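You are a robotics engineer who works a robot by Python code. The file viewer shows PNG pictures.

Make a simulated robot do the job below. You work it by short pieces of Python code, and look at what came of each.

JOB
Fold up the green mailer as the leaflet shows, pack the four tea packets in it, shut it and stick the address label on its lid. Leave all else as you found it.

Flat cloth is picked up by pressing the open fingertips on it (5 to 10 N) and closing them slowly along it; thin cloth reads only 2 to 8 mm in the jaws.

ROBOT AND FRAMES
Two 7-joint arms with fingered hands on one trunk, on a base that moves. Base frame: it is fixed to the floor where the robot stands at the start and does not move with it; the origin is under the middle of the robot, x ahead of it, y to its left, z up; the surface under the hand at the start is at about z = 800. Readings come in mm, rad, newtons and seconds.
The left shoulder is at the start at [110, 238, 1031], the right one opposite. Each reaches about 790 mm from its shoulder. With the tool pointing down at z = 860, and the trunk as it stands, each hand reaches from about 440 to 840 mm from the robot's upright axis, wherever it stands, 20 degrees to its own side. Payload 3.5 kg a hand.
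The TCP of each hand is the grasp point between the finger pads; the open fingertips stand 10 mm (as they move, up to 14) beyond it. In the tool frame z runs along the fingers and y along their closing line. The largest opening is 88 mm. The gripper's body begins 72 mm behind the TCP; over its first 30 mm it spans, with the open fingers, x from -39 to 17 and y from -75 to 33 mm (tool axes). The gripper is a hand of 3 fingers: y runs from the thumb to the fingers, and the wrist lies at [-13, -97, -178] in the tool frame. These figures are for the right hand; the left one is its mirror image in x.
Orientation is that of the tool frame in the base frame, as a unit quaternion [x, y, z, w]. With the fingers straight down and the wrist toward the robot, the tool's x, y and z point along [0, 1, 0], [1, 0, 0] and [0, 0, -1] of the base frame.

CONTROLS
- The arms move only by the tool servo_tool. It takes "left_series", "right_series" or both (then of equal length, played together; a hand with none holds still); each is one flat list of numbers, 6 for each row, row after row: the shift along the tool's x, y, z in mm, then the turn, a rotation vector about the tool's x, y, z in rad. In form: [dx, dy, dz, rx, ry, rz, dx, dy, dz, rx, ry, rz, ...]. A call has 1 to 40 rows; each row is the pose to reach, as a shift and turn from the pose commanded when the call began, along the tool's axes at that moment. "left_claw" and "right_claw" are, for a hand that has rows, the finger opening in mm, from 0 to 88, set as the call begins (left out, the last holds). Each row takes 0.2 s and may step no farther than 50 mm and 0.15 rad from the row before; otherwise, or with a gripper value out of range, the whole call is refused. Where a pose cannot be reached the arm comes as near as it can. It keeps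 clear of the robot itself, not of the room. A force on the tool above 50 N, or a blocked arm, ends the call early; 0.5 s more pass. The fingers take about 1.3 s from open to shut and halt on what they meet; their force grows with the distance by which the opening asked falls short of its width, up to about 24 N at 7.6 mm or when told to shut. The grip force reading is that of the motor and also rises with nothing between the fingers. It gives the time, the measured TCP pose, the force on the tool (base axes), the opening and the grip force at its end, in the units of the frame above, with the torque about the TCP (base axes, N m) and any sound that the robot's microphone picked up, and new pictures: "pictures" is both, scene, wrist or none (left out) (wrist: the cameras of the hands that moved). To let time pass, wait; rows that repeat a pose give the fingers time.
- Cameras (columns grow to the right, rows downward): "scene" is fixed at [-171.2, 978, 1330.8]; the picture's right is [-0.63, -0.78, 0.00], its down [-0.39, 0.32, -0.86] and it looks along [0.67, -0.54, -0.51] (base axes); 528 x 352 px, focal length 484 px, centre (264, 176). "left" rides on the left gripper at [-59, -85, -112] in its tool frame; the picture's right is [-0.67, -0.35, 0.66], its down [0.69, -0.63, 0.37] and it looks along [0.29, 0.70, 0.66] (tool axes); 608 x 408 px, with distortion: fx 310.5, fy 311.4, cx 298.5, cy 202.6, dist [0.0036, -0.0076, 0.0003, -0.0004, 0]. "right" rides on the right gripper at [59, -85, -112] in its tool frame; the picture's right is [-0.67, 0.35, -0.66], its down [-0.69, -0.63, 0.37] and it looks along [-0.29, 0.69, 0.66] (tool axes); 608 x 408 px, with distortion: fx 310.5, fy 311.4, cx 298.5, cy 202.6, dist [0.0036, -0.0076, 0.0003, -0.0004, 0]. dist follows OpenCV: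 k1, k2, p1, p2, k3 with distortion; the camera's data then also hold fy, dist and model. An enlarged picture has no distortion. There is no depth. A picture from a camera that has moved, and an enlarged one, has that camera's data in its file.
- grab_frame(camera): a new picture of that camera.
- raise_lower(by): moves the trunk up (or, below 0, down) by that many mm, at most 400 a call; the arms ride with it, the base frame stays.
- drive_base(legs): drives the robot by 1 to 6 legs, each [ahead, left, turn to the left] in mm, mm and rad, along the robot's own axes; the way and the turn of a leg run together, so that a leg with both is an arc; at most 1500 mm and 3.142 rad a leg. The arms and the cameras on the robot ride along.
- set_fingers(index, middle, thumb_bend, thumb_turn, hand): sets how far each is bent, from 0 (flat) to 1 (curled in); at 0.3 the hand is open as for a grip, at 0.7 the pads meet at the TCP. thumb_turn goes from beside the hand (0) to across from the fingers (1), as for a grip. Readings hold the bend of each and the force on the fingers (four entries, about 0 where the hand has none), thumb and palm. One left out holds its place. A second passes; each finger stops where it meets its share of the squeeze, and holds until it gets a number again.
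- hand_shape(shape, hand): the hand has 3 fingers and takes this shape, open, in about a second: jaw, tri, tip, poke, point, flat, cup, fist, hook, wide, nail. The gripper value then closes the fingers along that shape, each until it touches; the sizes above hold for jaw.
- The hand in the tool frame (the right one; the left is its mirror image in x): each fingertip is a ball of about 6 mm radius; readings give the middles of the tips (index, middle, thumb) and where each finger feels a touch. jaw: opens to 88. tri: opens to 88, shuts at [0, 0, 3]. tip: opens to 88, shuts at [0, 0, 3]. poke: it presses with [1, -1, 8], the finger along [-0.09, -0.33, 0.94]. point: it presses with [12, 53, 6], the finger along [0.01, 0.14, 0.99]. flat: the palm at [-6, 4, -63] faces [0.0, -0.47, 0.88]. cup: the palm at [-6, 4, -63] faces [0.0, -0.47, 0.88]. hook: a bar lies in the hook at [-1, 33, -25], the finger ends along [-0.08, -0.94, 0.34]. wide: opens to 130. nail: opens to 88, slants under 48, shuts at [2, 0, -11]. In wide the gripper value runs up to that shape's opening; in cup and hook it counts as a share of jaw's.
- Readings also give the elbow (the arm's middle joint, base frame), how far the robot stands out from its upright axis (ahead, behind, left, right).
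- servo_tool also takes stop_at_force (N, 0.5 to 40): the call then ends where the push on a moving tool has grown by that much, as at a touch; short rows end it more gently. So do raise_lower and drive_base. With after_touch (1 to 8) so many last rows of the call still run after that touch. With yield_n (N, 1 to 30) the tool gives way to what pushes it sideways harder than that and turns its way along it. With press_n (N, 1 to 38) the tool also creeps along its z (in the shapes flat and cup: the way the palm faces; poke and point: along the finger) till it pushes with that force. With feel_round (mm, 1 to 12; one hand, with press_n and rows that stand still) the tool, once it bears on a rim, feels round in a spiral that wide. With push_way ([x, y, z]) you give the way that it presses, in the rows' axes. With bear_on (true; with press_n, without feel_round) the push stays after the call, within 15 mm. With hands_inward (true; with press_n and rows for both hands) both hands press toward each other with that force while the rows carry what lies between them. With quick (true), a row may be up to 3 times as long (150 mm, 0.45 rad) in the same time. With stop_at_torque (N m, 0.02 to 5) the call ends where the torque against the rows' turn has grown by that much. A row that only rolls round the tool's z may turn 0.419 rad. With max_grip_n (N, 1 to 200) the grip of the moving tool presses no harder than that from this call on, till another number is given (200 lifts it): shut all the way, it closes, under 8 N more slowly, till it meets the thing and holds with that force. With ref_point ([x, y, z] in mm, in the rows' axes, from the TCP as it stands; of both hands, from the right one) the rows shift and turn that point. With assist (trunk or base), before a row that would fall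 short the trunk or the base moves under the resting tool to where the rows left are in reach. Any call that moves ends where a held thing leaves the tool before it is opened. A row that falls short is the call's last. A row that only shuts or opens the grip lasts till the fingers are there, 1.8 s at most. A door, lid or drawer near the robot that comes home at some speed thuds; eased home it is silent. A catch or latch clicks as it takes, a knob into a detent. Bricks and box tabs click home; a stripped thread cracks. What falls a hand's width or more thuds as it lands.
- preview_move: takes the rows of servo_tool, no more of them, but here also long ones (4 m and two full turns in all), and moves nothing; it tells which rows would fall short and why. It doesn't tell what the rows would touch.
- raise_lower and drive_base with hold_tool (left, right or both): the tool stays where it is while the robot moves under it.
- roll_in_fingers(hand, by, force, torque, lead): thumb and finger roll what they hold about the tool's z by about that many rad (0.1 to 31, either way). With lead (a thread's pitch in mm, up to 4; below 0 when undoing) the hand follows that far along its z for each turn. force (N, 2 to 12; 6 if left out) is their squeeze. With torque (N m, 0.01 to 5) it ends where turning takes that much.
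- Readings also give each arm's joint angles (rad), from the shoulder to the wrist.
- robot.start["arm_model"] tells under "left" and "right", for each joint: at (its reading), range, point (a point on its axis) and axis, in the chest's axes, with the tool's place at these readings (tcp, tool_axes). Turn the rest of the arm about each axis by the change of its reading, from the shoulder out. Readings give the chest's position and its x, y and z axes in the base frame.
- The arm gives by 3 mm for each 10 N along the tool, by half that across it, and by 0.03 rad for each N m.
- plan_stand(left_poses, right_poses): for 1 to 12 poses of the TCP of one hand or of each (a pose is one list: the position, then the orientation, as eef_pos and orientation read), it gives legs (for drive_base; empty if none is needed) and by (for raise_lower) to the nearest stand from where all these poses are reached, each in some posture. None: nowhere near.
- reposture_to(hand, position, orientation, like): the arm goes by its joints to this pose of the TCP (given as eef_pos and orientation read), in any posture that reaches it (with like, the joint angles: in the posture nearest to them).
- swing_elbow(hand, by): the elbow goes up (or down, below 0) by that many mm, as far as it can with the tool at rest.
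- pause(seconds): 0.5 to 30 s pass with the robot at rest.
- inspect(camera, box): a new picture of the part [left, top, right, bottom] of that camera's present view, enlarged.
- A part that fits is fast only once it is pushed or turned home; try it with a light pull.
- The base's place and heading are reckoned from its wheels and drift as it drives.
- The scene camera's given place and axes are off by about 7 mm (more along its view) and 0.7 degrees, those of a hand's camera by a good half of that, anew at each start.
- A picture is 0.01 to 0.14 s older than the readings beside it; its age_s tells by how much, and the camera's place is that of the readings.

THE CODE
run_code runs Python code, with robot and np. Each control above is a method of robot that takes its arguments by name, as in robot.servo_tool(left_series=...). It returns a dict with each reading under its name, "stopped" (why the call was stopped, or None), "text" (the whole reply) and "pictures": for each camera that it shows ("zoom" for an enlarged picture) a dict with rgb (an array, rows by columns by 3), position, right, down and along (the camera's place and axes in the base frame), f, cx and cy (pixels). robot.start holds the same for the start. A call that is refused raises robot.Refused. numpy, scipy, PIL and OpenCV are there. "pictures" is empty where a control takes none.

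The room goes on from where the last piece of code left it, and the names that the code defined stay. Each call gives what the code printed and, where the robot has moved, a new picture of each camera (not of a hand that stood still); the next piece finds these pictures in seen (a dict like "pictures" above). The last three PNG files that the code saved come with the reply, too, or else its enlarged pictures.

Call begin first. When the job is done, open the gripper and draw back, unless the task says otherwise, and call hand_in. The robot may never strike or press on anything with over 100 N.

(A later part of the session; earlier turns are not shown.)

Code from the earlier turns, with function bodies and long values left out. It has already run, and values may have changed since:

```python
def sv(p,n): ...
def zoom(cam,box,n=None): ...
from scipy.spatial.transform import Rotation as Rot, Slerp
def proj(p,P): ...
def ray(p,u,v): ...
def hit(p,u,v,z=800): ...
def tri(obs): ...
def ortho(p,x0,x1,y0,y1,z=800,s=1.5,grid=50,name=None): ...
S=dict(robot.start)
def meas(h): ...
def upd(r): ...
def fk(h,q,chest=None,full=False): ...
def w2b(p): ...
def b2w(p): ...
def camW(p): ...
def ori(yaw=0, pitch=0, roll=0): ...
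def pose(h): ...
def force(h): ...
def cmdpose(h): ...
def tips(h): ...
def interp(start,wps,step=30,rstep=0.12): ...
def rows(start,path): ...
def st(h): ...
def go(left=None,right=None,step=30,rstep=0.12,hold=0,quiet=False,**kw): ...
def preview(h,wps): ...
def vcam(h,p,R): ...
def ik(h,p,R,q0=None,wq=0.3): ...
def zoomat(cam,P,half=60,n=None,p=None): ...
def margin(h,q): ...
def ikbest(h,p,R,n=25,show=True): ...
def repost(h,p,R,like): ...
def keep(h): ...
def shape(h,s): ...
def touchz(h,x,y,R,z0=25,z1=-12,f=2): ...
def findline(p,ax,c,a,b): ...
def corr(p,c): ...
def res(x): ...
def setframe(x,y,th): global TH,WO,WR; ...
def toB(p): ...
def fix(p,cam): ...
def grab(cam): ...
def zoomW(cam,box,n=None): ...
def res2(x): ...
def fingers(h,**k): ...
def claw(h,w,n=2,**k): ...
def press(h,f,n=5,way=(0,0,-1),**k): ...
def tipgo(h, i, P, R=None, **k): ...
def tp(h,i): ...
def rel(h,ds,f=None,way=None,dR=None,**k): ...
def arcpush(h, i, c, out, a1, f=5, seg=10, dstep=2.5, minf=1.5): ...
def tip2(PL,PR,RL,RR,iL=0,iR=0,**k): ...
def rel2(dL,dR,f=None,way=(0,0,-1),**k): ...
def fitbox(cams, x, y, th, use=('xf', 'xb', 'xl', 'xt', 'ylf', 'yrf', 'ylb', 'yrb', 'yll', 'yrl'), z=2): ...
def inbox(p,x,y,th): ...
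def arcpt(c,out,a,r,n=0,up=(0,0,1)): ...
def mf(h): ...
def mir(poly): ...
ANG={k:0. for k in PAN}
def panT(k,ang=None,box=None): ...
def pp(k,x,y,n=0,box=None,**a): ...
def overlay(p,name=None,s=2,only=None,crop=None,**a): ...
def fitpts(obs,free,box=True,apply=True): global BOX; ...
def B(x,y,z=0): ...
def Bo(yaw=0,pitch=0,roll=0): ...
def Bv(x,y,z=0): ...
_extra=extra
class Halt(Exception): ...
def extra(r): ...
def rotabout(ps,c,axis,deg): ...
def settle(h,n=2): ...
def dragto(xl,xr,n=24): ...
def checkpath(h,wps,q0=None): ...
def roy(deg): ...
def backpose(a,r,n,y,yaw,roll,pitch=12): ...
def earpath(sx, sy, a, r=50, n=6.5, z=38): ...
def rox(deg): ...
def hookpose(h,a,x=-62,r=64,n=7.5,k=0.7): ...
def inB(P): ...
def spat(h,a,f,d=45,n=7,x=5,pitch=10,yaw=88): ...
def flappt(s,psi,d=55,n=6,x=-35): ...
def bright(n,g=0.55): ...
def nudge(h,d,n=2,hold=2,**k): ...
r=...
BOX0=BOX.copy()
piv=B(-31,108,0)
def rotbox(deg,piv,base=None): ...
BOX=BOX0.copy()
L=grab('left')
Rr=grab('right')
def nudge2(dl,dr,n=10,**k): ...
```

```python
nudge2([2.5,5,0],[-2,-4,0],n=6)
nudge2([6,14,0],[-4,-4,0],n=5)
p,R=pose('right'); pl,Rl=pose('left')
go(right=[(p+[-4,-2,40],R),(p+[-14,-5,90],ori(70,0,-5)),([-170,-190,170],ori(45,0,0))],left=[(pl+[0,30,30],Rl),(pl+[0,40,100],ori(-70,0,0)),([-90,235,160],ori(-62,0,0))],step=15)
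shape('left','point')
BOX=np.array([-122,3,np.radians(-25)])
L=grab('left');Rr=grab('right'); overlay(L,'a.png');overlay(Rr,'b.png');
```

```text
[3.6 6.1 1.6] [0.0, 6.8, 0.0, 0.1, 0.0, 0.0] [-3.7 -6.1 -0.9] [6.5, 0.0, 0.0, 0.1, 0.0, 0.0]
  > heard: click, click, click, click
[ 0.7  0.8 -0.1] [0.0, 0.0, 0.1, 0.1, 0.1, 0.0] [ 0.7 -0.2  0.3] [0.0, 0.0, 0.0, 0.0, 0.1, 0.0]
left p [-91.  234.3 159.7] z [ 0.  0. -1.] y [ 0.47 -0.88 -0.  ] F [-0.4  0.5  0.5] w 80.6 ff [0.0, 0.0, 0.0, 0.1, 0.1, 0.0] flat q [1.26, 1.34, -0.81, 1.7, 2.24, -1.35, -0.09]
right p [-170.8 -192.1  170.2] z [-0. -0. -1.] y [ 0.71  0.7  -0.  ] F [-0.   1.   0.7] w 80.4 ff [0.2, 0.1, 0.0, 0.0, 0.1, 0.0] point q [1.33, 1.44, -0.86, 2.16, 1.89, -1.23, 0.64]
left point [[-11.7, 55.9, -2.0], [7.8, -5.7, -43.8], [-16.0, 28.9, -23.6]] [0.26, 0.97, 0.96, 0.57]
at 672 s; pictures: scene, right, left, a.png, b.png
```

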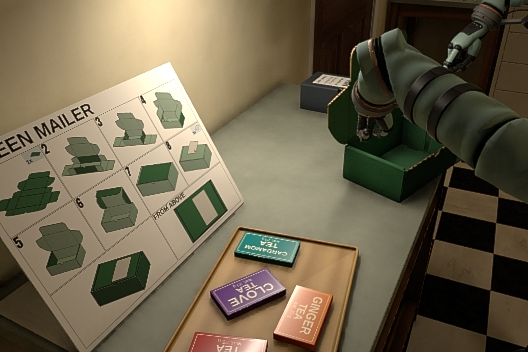

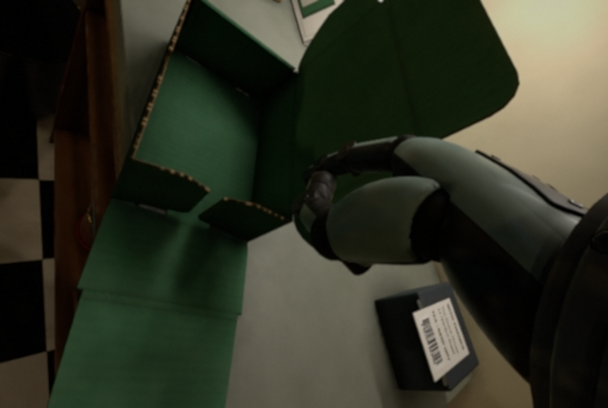

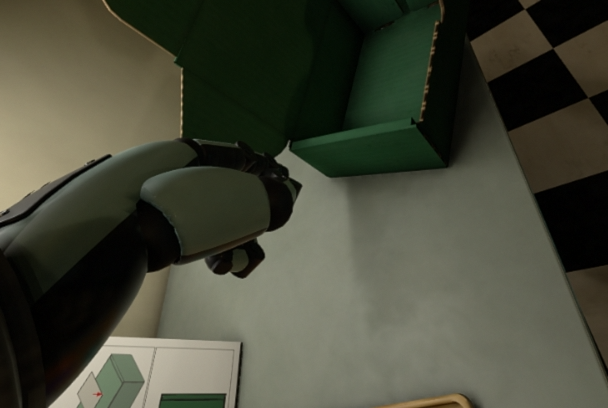

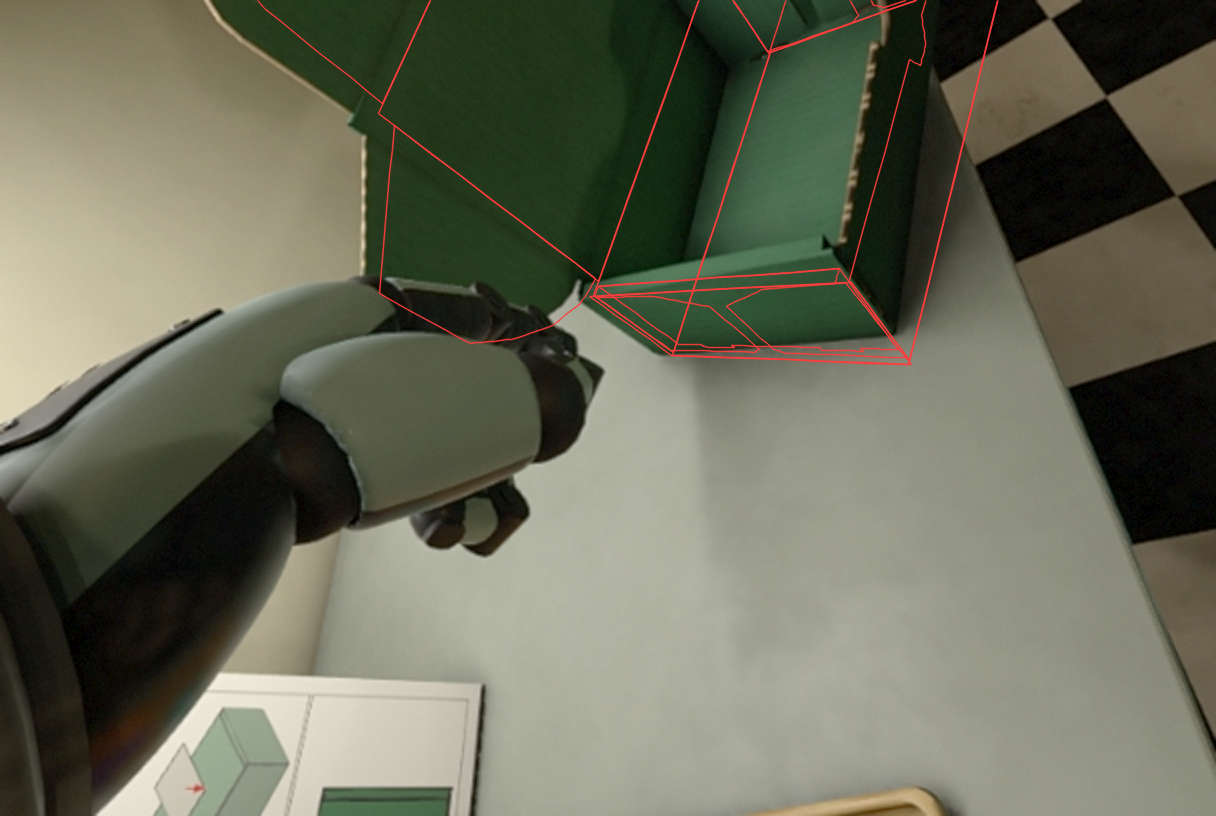

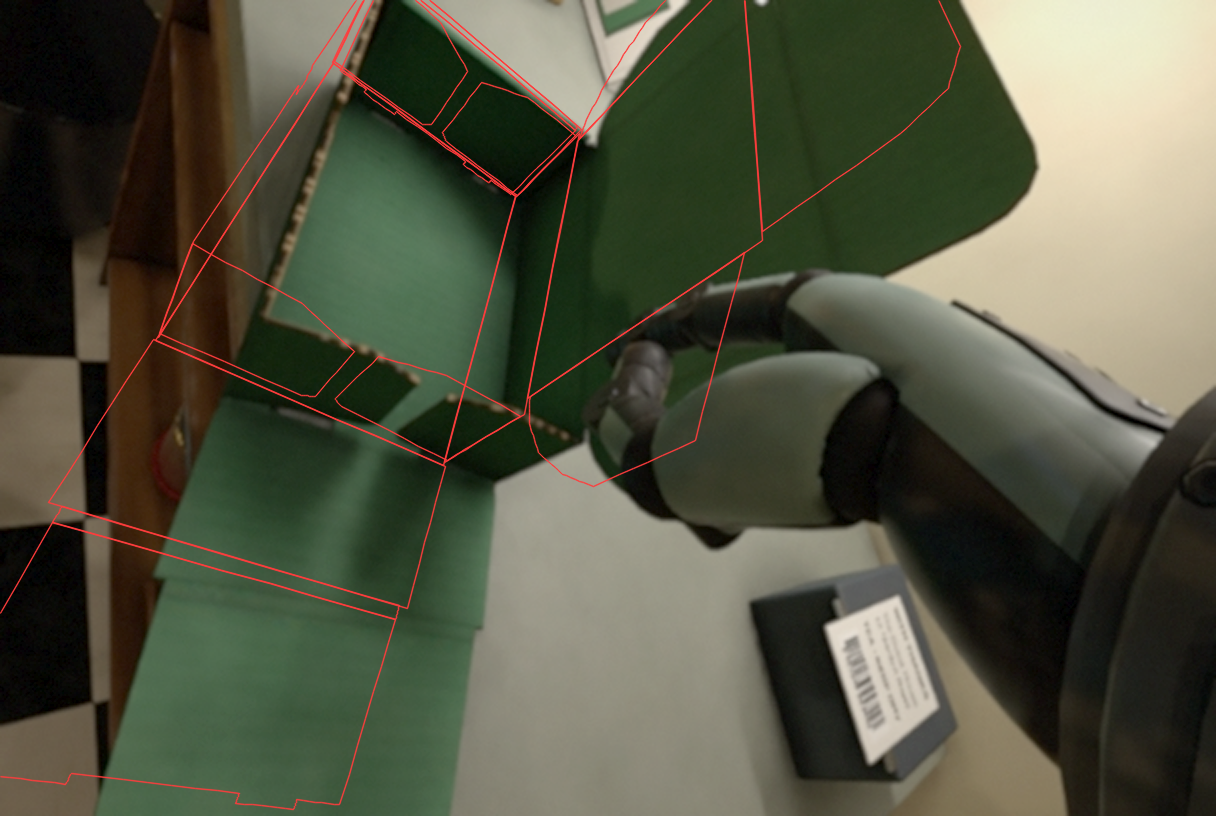

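```python
fitpts([(Rr,2,'sR',-70,-187,156,578),(Rr,2,'sR',70,-187,483,628),(Rr,2,'sR',70,-112,494,484),(Rr,2,'sR',-70,-112,225,396),(Rr,2,'front',-142,-110,265,316),(Rr,2,'ebR',137,-149,488,408),
(L,2,'sL',-70,112,897,333),(L,2,'sL',70,112,665,353),(L,2,'front',-142,110,843,245),(L,2,'lid',275.2,101.5,349,124),(L,2,'back',141.6,110,582,297)],['front','back','lid'])
overlay(Rr,'a.png')
zoomat('right',B(0,106,5),55,'b.png'); bright('b.png'); zoomat('left',B(0,108,70),75,'c.png'); bright('c.png')
```

```text
fit [-106.143, -12.226, -0.331, 86.638, 93.01, -10.135] res [0.6, -2.3, -1.5, -0.9, 0.6, 1.0, -1.9, 2.1, -0.2, -0.4, 2.9, 1.6, -0.2, 0.3, -2.4, 0.3, -0.3, 0.0, 3.6, 3.0, 3.4, -1.6]
at 672 s; pictures: a.png, b.png, c.png
```

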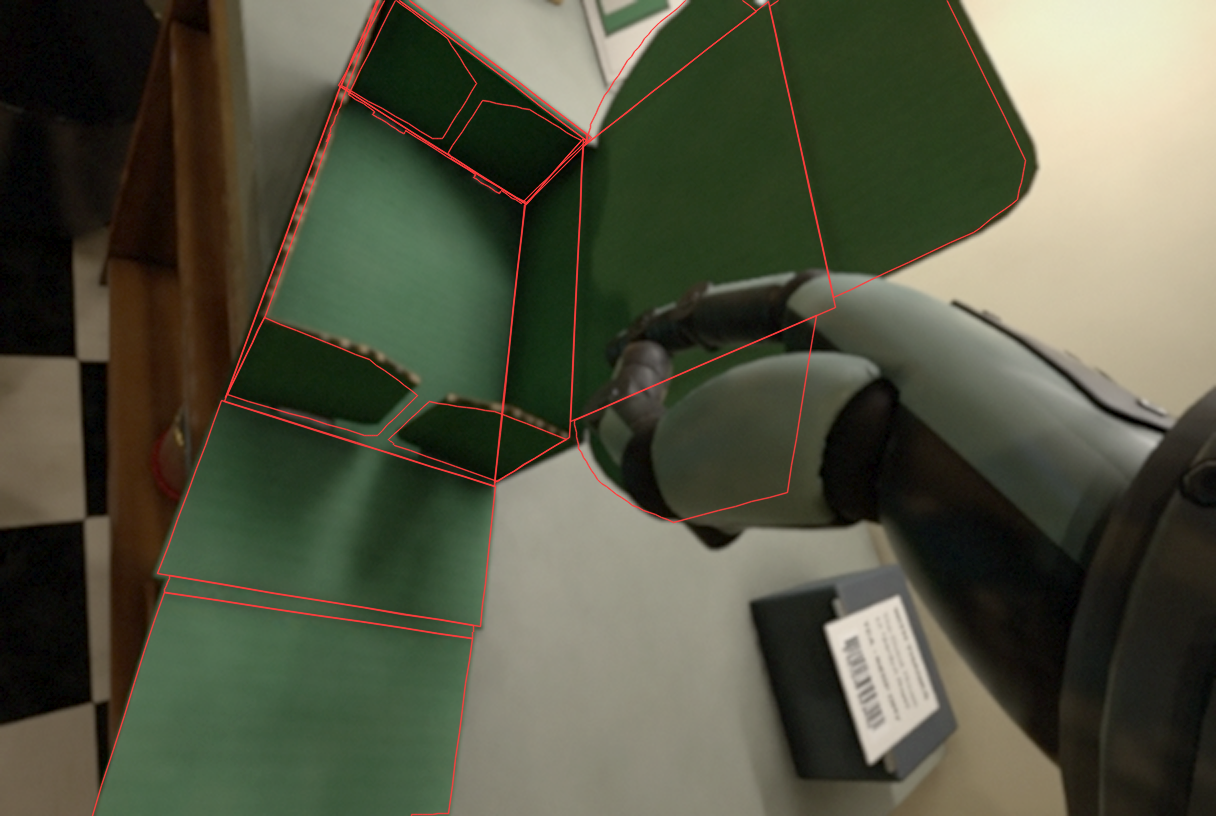

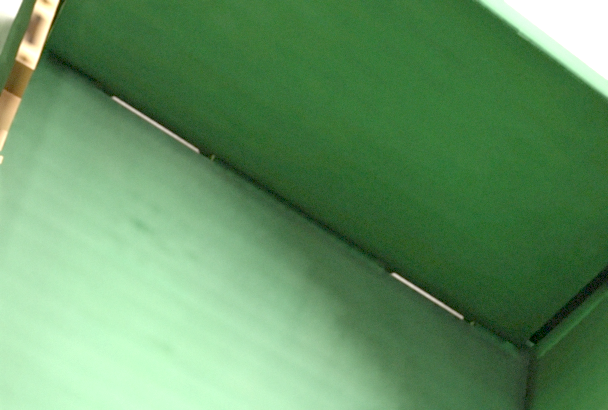

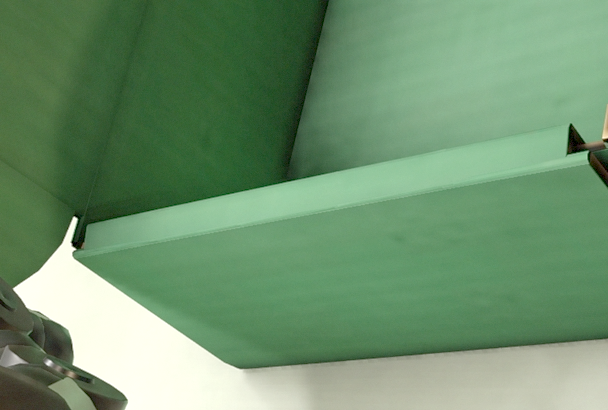

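```python
ANG.update(front=86.5,back=88,lid=-4,ebR=91)
RH=Bo(-86,1,6)
checkpath('left',[(B(0,48,110),RH),(B(0,48,12),RH)])
shape('left','jaw'); claw('left',62)
go(left=[(B(-15,130,130),Bo(-75,0,6)),(B(-8,48,115),RH),(B(-2,48,50),RH),(B(-2,48,16),RH)])
press('left',20,n=8,bear_on=True); print(S['left_finger forces'])
shape('right','nail'); claw('right',48); fingers('right',index=0.93)
checkpath('right',[hookpose('right',0,-70,n=-45),hookpose('right',0,-84,n=10),hookpose('right',0,-63,n=10),hookpose('right',30),hookpose('right',58)])
overlay(grab('right'),'a.png');overlay(grab('left'),'b.png');
```

```text
[-91.  33. 110.] e 0.0 m 0.60 [ 1.42  0.74 -0.9   1.4   2.26 -1.54 -0.54]
[-91.  33.  12.] e 0.0 m 0.75 [ 1.26  0.65 -0.93  1.33  2.11 -1.42 -0.71]
left jaw [[-5.0, 50.4, 2.3], [8.9, 42.1, 4.3], [-2.4, -44.8, 3.2]] [0.3, 0.37, 0.33, 0.96]
left w 60.7 [[-4.8, 37.4, 3.1], [9.1, 36.1, 2.7], [-0.1, -37.6, 2.7]] [0.0, 0.0, 0.1, 0.0, 0.0, 0.0]
left p [-92.7  33.6  17.2] z [ 0.09 -0.05 -0.99] y [-0.25 -0.97  0.02] F [-0.  -0.1  0. ] w 60.6 ff [0.0, 0.0, 0.0, 0.0, 0.1, 0.1] jaw q [1.26, 0.67, -0.92, 1.37, 2.11, -1.42, -0.68]
left p [-93.3  32.2  12.6] z [ 0.1  -0.04 -0.99] y [-0.25 -0.97  0.01] F [-0.4  0.7 20.1] w 64.6 ff [6.0, 0.1, 0.1, 0.1, 14.3, 0.0] jaw q [1.25, 0.66, -0.92, 1.35, 2.1, -1.41, -0.69]
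[[-106.7, -2.2, 8.7], [-93.4, -5.1, 11.4], [-83.3, 69.0, 8.6]]
[6.0, 0.1, 0.1, 0.1, 14.3, 0.0]
right nail [[-0.3, 49.3, 2.4], [-7.3, -3.2, -40.1], [2.1, -46.1, 2.9]] [0.3, 0.94, 0.34, 0.97]
right w 48.6 [[0.3, 29.1, -9.4], [-8.1, -3.3, -40.0], [-0.5, -30.1, -11.0]] [0.1, 0.0, 0.1, 0.1, 0.0, 0.0]
right [[5.0, -1.7, -23.5], [-8.1, -3.3, -40.0], [-0.5, -30.1, -11.0]] [0.83, 0.93, 0.38, 1.0] [0.0, 0.1, 0.1, 0.1, 0.1, 0.1]
[-198. -154.   41.] e 0.0 m 0.09 [ 0.88  0.96 -0.9   2.42  0.91 -1.92  1.93]
[-211. -149.  -14.] e 0.0 m 0.15 [ 0.79  0.93 -1.02  2.36  0.67 -1.81  1.93]
[-191. -156.  -14.] e 0.0 m 0.20 [ 0.81  0.95 -1.01  2.31  0.68 -1.72  1.88]
[-190. -154.   18.] e 0.0 m 0.27 [ 1.04  0.79 -1.05  2.24  1.21 -2.36  2.01]
[-185. -139.   40.] e 0.0 m 0.25 [ 1.5   0.69 -1.42  2.06  1.77 -2.61  2.32]
at 684 s; pictures: scene, right, left, a.png, b.png
```

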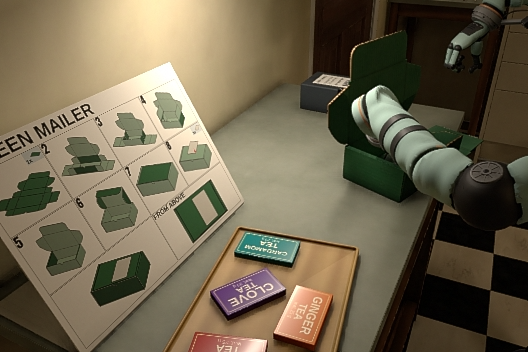

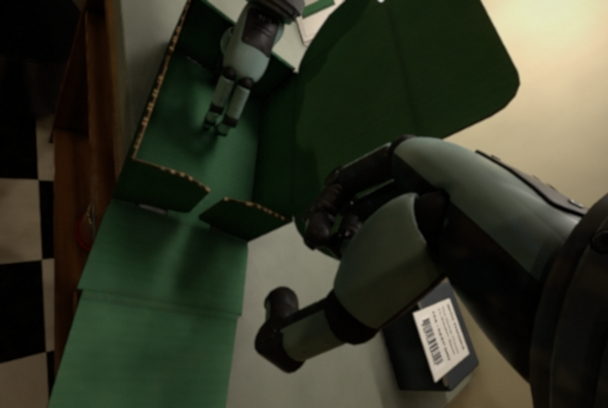

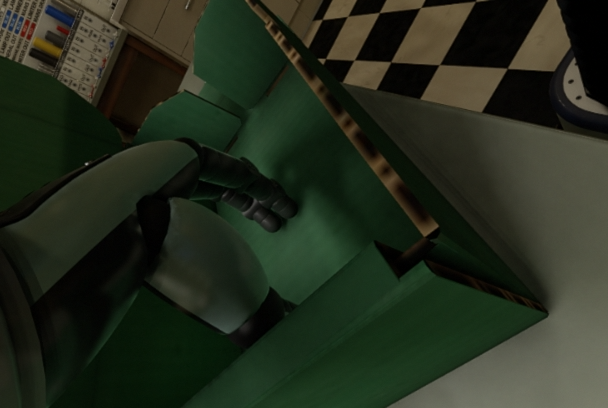

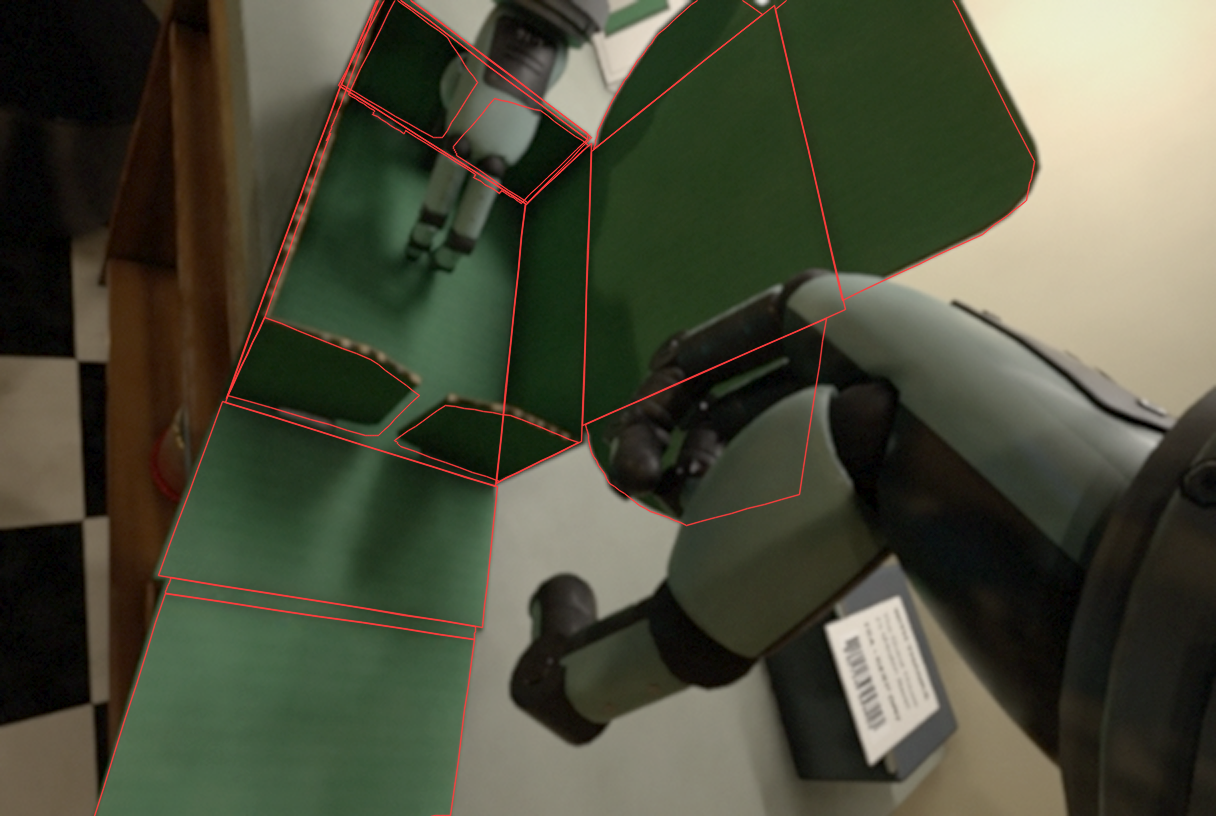

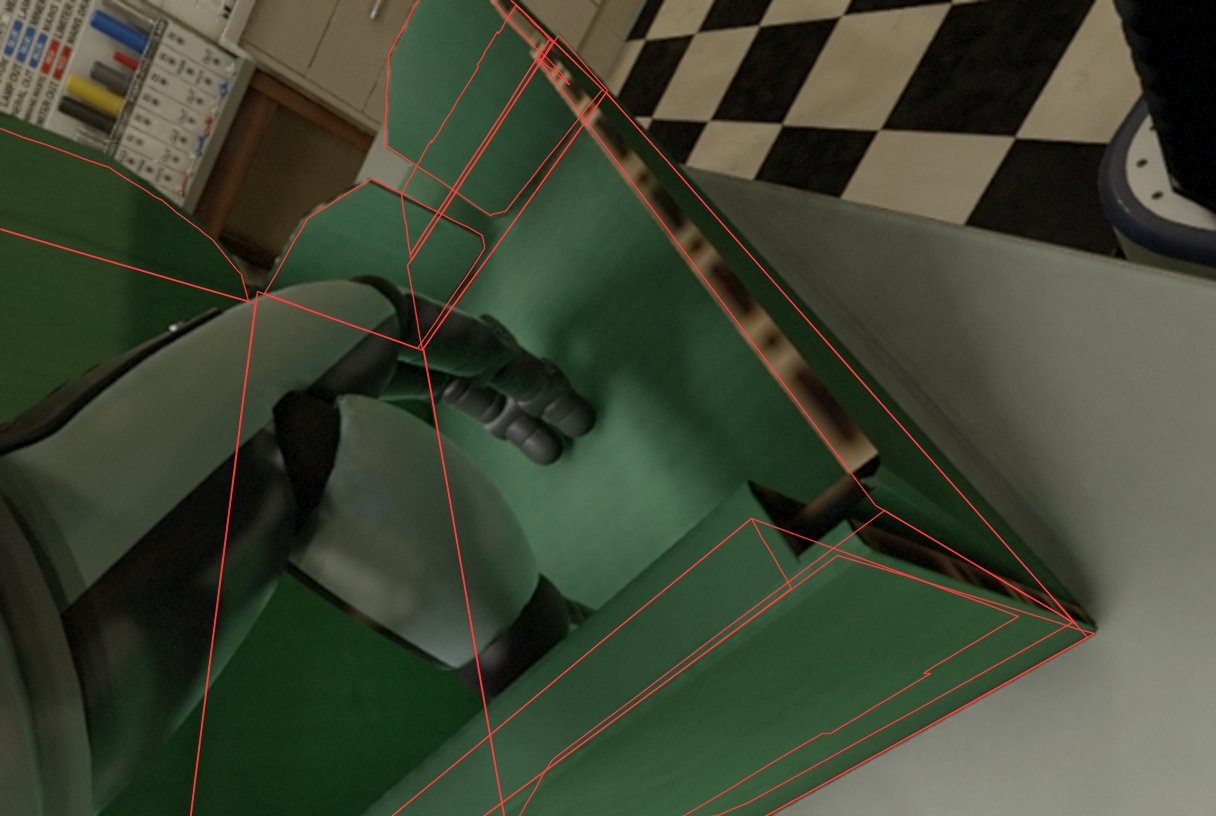

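```python
go(right=[hookpose('right',0,-60,n=-75),hookpose('right',0,-70,n=-45),hookpose('right',0,-84,n=-15)])
go(right=[hookpose('right',0,-84,n=10),hookpose('right',0,-62,n=10)],step=4,stop_at_force=4); tp('right',2)
xh=inB(tips('right')[2])[0]; print(xh)
if xh>-67:
    go(right=[hookpose('right',a,xh) for a in (5,10,15,20,25,30)],step=6,hold=2); print(mf('right'),S['right_finger forces'],S['left_finger forces'])
    go(right=[hookpose('right',a,xh,k=0.66) for a in (35,40,45,50,54,57)],step=6,hold=2); print(mf('right'),S['right_finger forces'],S['left_finger forces'])
    overlay(grab('right'),'a.png',sR=56)
    upd(robot.pause(seconds=7))
    go(right=[hookpose('right',a,xh,k=0.66) for a in (50,42,34,29)]+[hookpose('right',29,-84,k=0.66),hookpose('right',29,-84,k=0.5,n=-25)],step=6)
    p,R=pose('right'); go(right=[(p+Bv(10,-25,60),Bo(35,5,0)),(B(-20,-260,150),Bo(70,0,0))])
    shape('right','flat'); upd(robot.pause(seconds=0.8)); print(S['right_fingertips'])
    ANG['sR']=27
    L=grab('left');Rr=grab('right'); overlay(L,'b.png');overlay(Rr,'c.png');
```

```text
right p [-210.1 -147.5   10. ] z [ 0.21  0.01 -0.98] y [0.98 0.06 0.21] F [0.1 0.3 0. ] w 18.5 ff [0.0, 0.0, 0.0, 0.0, 0.1, 0.0] fingers q [1.01, 1.03, -1.19, 2.43, 0.79, -1.85, 2.11]
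right p [-190.5 -156.8  -12.8] z [ 0.21  0.02 -0.98] y [0.98 0.04 0.21] F [-0.1 -0.6  0.2] w 18.2 ff [0.0, 0.0, 0.0, 0.0, 0.6, 0.1] fingers q [1.0, 1.04, -1.22, 2.34, 0.7, -1.69, 2.06]
right tip [-223.1 -158.7   -8.6] F [-0.1 -0.6  0.2] ff [0.0, 0.0, 0.0, 0.0, 0.6, 0.1] touch [None, None, [-4.8, -38.2, -23.9]]
-62.9610440214248
right p [-188.3 -156.    18.9] z [ 0.1  -0.33 -0.94] y [0.99 0.11 0.07] F [-0.4 -1.2 -1.8] w 18.3 ff [0.0, 0.0, 0.0, 0.0, 2.2, 0.1] fingers q [1.22, 0.88, -1.24, 2.27, 1.24, -2.25, 2.11]
[-0.8  0.4 -2.3] [0.0, 0.0, 0.0, 0.0, 2.2, 0.1] [6.1, 0.1, 0.0, 0.0, 15.1, 0.0]
right p [-186.  -140.6   39.9] z [ 0.   -0.57 -0.82] y [ 0.99  0.1  -0.06] F [-0.7 -1.2 -0.2] w 18.3 ff [0.3, 0.1, 0.0, 0.0, 1.6, 0.1] fingers q [1.53, 0.73, -1.45, 2.11, 1.71, -2.51, 2.3]
[-0.6 -1.6  0. ] [0.3, 0.1, 0.0, 0.0, 1.6, 0.1] [6.0, 0.0, 0.0, 0.1, 15.3, 0.1]
STOPPED: stopped in row 3 (right hand): the held thing left the tool; the commanded pose is now the measured one
right p [-184.8 -141.2   38.8] z [ 0.01 -0.55 -0.84] y [ 0.99  0.1  -0.05] F [-1.1 -0.7 -1.3] w 18.6 ff [0.2, 0.0, 0.0, 0.0, 1.1, 0.0] fingers q [1.51, 0.74, -1.43, 2.13, 1.67, -2.49, 2.29]
right p [-210.  -252.3  150.2] z [ 0.  0. -1.] y [0.63 0.78 0.  ] F [-0.1  0.1  0.3] w 18.5 ff [0.0, 0.0, 0.0, 0.0, 0.1, 0.1] fingers q [0.97, 1.66, -0.62, 2.21, 2.06, -1.07, 0.23]
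right flat [[10.4, 76.2, -15.6], [-8.9, 84.1, -13.0], [41.6, 43.0, -38.0]] [0.05, 0.04, 0.35, 0.12]
[[10.2, 79.7, -18.6], [-8.9, 88.7, -17.1], [33.4, 47.1, -39.0]]
at 706 s; pictures: scene, right, a.png, b.png, c.png
```

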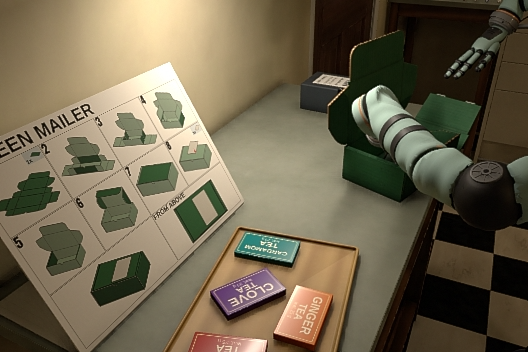

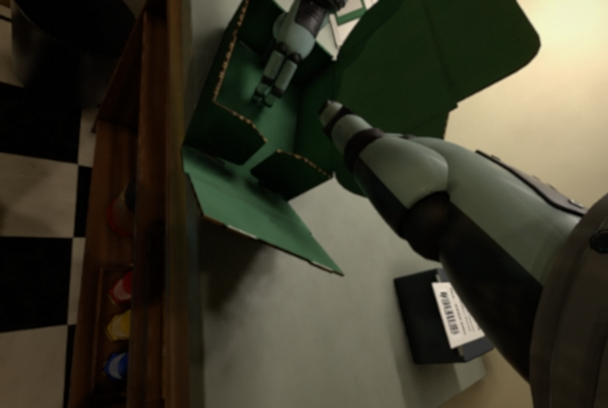

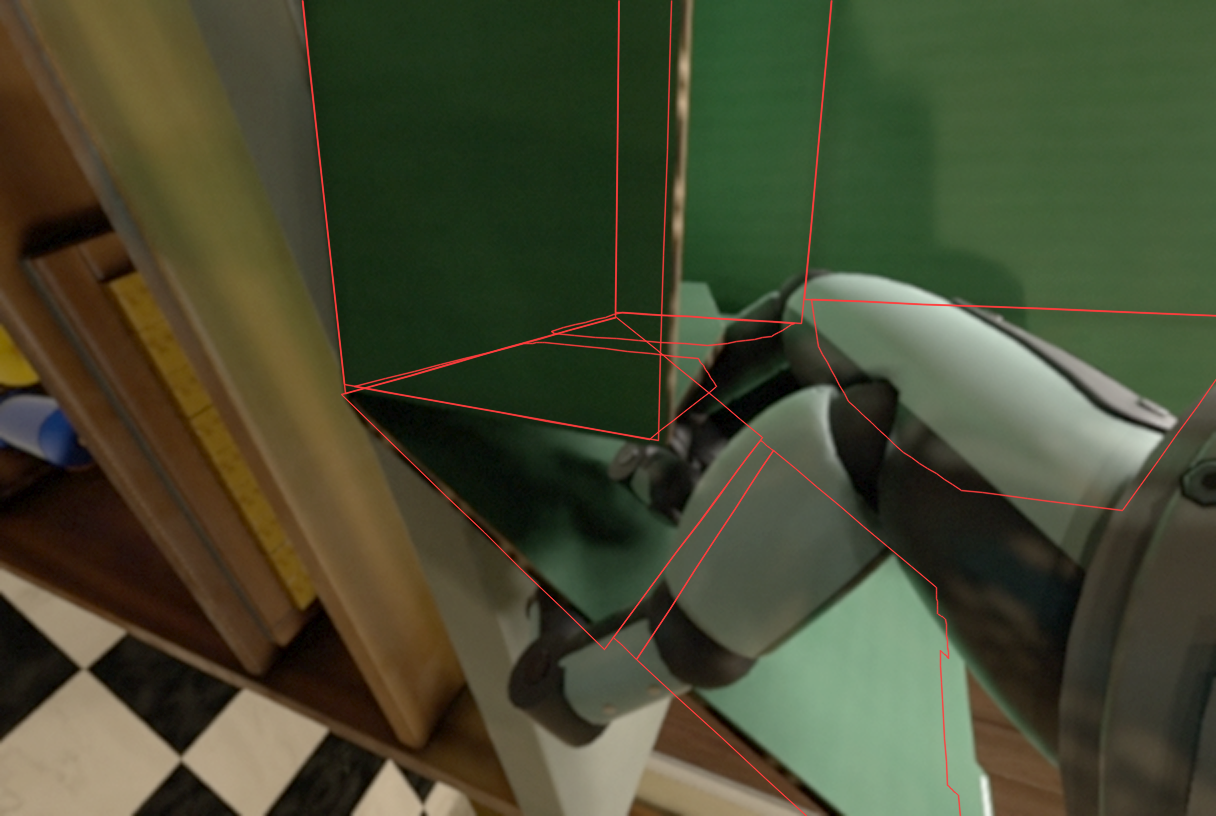

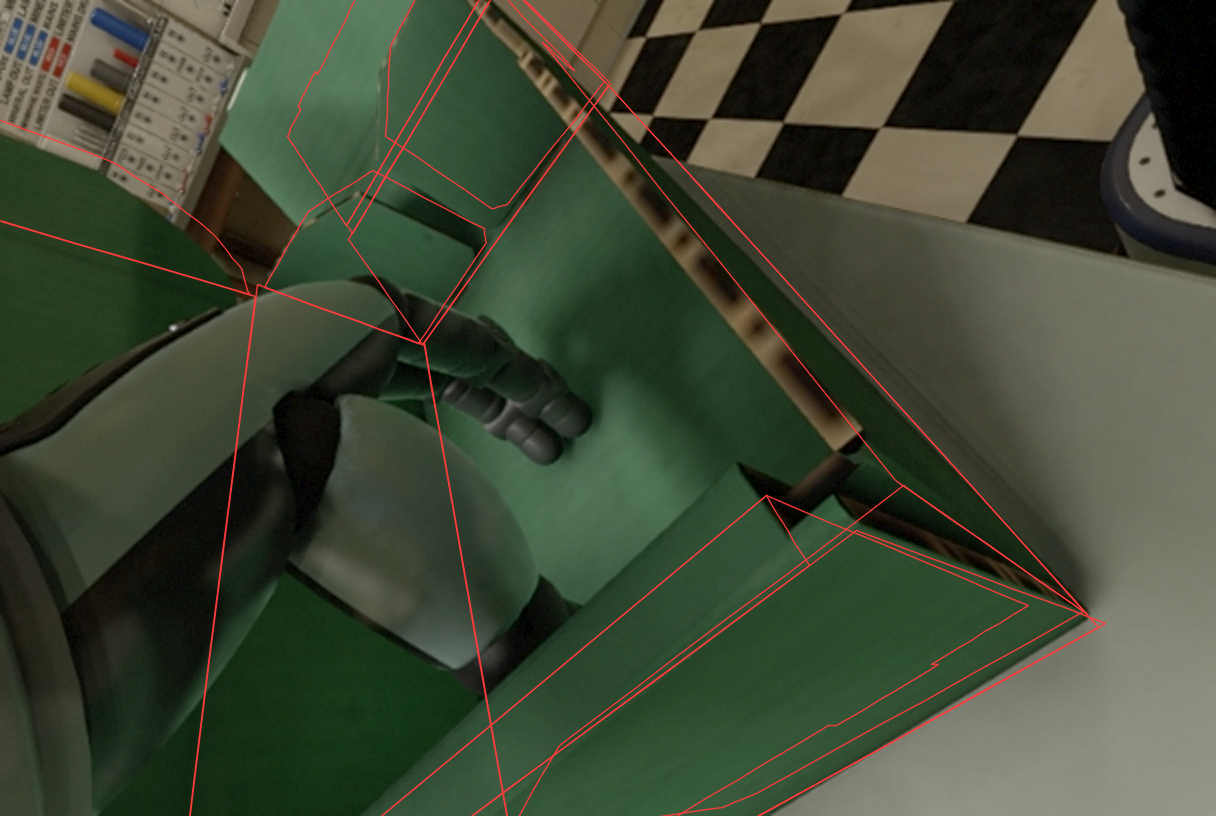

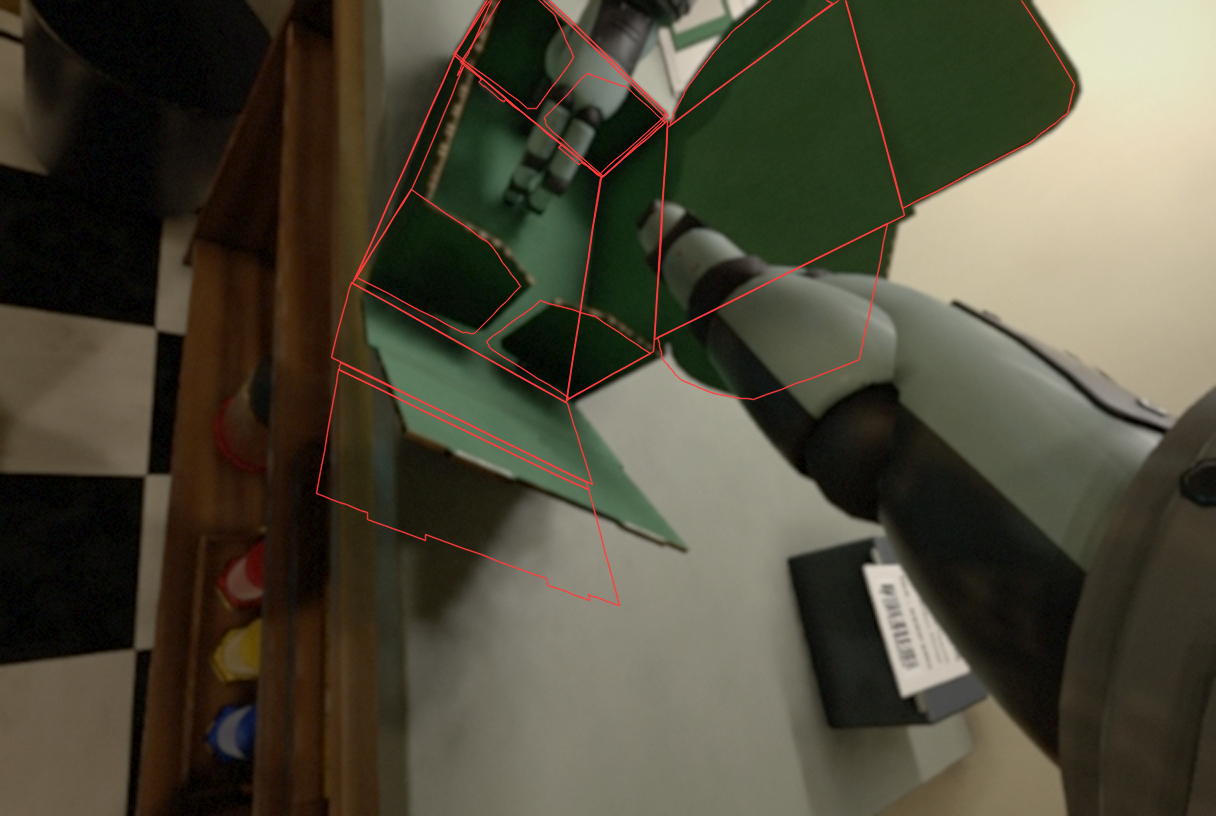

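```python
def extra(r):
    _extra(r)
    if 'out of reach' in r['text']: raise Halt('out of reach')
    if r.get('stopped') and 'as much as was asked' not in r['stopped']: raise Halt('stopped')
ANG['sR']=42
fitpts([(Rr,2,'iR',64,-265,686,549),(Rr,2,'iR',-64,-265,405,435),(Rr,2,'sR',-70,-187,368,343),(Rr,2,'sR',70,-112,577,402),(Rr,2,'front',-142,-110,428,195),(Rr,2,'lid',275.2,-101.5,913,211),(Rr,2,'back',141.6,-110,664,356),
(L,2,'iR',64,-265,220,138),(L,2,'sL',-70,112,1088,615),(L,2,'back',141.6,-110,243,291)],['front','back','lid','sR'])
overlay(Rr,'a.png'); overlay(L,'b.png'); zoomat('right',pp('dR',220,-150),70,'c.png'); bright('c.png')
print(inB(pp('dR',220,-165)))
```

```text
fit [-102.072, -13.312, -0.302, 85.993, 89.126, -4.04, 39.218] res [0.7, 1.9, -1.4, -1.1, 1.5, -1.4, -0.1, 1.5, -1.3, 2.3, -2.7, 1.8, -1.4, -1.7, -0.0, 0.6, 0.0, -0.1, 3.7, 3.8]
[  76.82357332 -165.          151.70336224]
at 706 s; pictures: a.png, b.png, c.png
```

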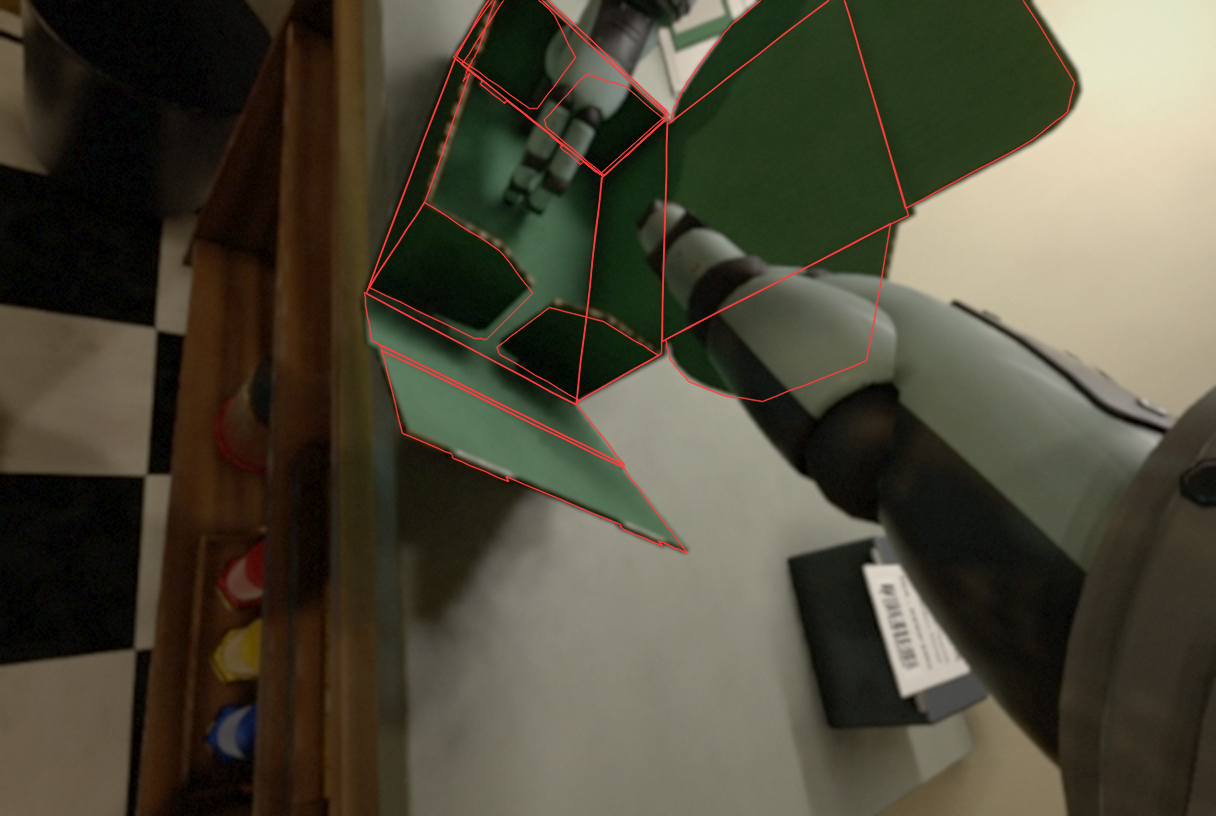

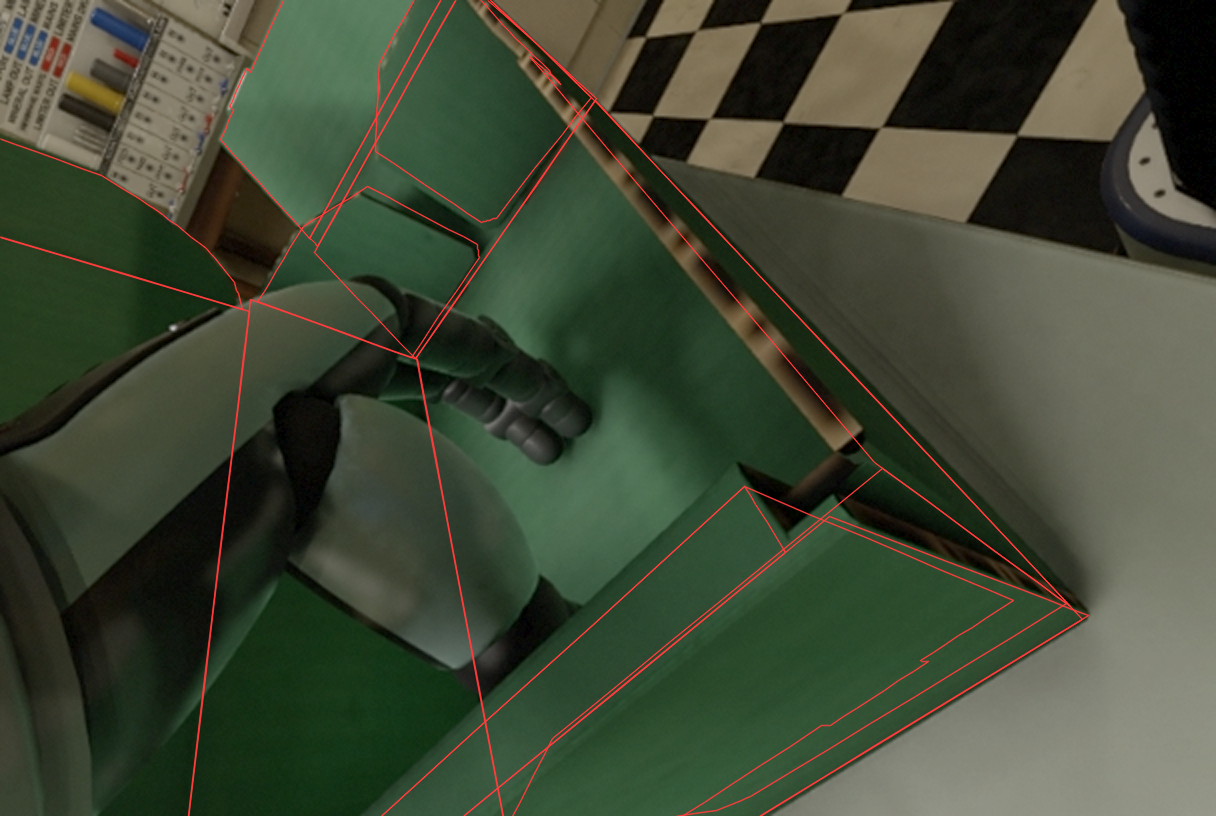

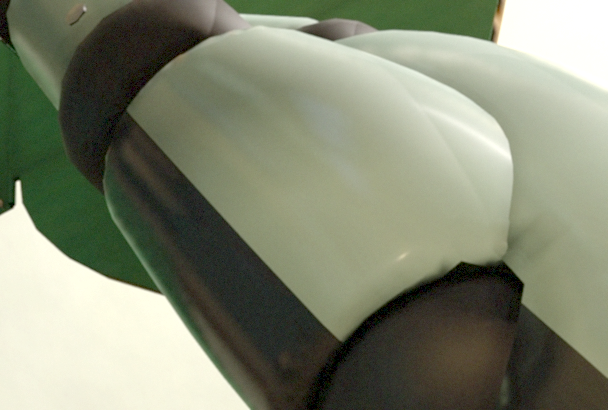

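```python
p,R=spat('right',39,0,n=16)
checkpath('right',[(p+Bv(0,-55,90),R),(p+Bv(0,-50,0),R),(p,R),spat('right',90,12),spat('right',90,50,pitch=0)])
go(right=[(p+Bv(0,-55,90),R),(p+Bv(0,-50,0),R)])
go(right=(p,R),step=6,stop_at_force=3)
go(right=[spat('right',43,2),spat('right',50,6),spat('right',58,8),spat('right',64,8),spat('right',70,8)],step=6,hold=2); print(mf('right'),S['right_finger forces'])
go(right=[spat('right',a,9) for a in (76,82,88)]+[spat('right',90,14)],step=5,hold=2); print(mf('right'),S['right_finger forces'])
ANG.update(sR=90,tR=14,iR=14)
L=grab('left');Rr=grab('right'); overlay(L,'a.png');overlay(Rr,'b.png');
```

```text
[-216. -355.  126.] e 0.0 m 0.32 [ 0.3   1.44  0.06  1.83  2.55 -1.46 -0.55]
[-215. -350.   36.] e 0.0 m 0.51 [ 0.27  1.26 -0.05  1.8   2.35 -1.39 -0.67]
[-200. -303.   36.] e 0.0 m 0.64 [ 0.39  1.2  -0.16  1.86  2.22 -1.34 -0.54]
[-164. -187.   94.] e 0.0 m 0.57 [ 0.79  1.06 -0.39  1.94  2.02 -1.36 -0.11]
[-154. -156.   63.] e 0.0 m 0.63 [ 0.95  0.96 -0.58  1.88  1.87 -1.48  0.07]
right p [-215.2 -349.2   34.6] z [ 0.05  0.16 -0.99] y [0.32 0.93 0.17] F [ 0.2  0.2 -0.5] w 0.0 ff [0.0, 0.0, 0.0, 0.1, 0.0, 0.1] flat q [0.46, 1.62, -0.54, 1.83, 2.64, -1.0, -1.05]
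right p [-199.6 -303.4   37.2] z [ 0.05  0.16 -0.99] y [0.32 0.93 0.17] F [ 1.2  0.3 -0.8] w 0.0 ff [0.0, 0.0, 0.1, 0.0, 0.0, 0.0] flat q [0.61, 1.53, -0.62, 1.89, 2.45, -0.95, -0.85]
right p [-178.4 -235.6   89.4] z [ 0.07  0.17 -0.98] y [0.32 0.93 0.18] F [-0.5  0.  -0.9] w 0.0 ff [0.0, 0.7, 0.0, 0.0, 0.0, 0.1] flat q [0.87, 1.45, -0.69, 1.97, 2.27, -0.98, -0.49]
[-0.3 -0.7  0.1] [0.0, 0.7, 0.0, 0.0, 0.0, 0.1]
right p [-162.7 -184.8   94.7] z [ 0.06  0.17 -0.98] y [0.32 0.93 0.18] F [ 0.1 -1.5 -0.2] w 0.0 ff [0.1, 1.5, 0.0, 0.0, 0.0, 0.0] flat q [1.02, 1.31, -0.78, 1.97, 2.11, -0.99, -0.28]
[-0.4 -1.6 -0.1] [0.1, 1.5, 0.0, 0.0, 0.0, 0.0]
at 718 s; pictures: scene, right, a.png, b.png
```

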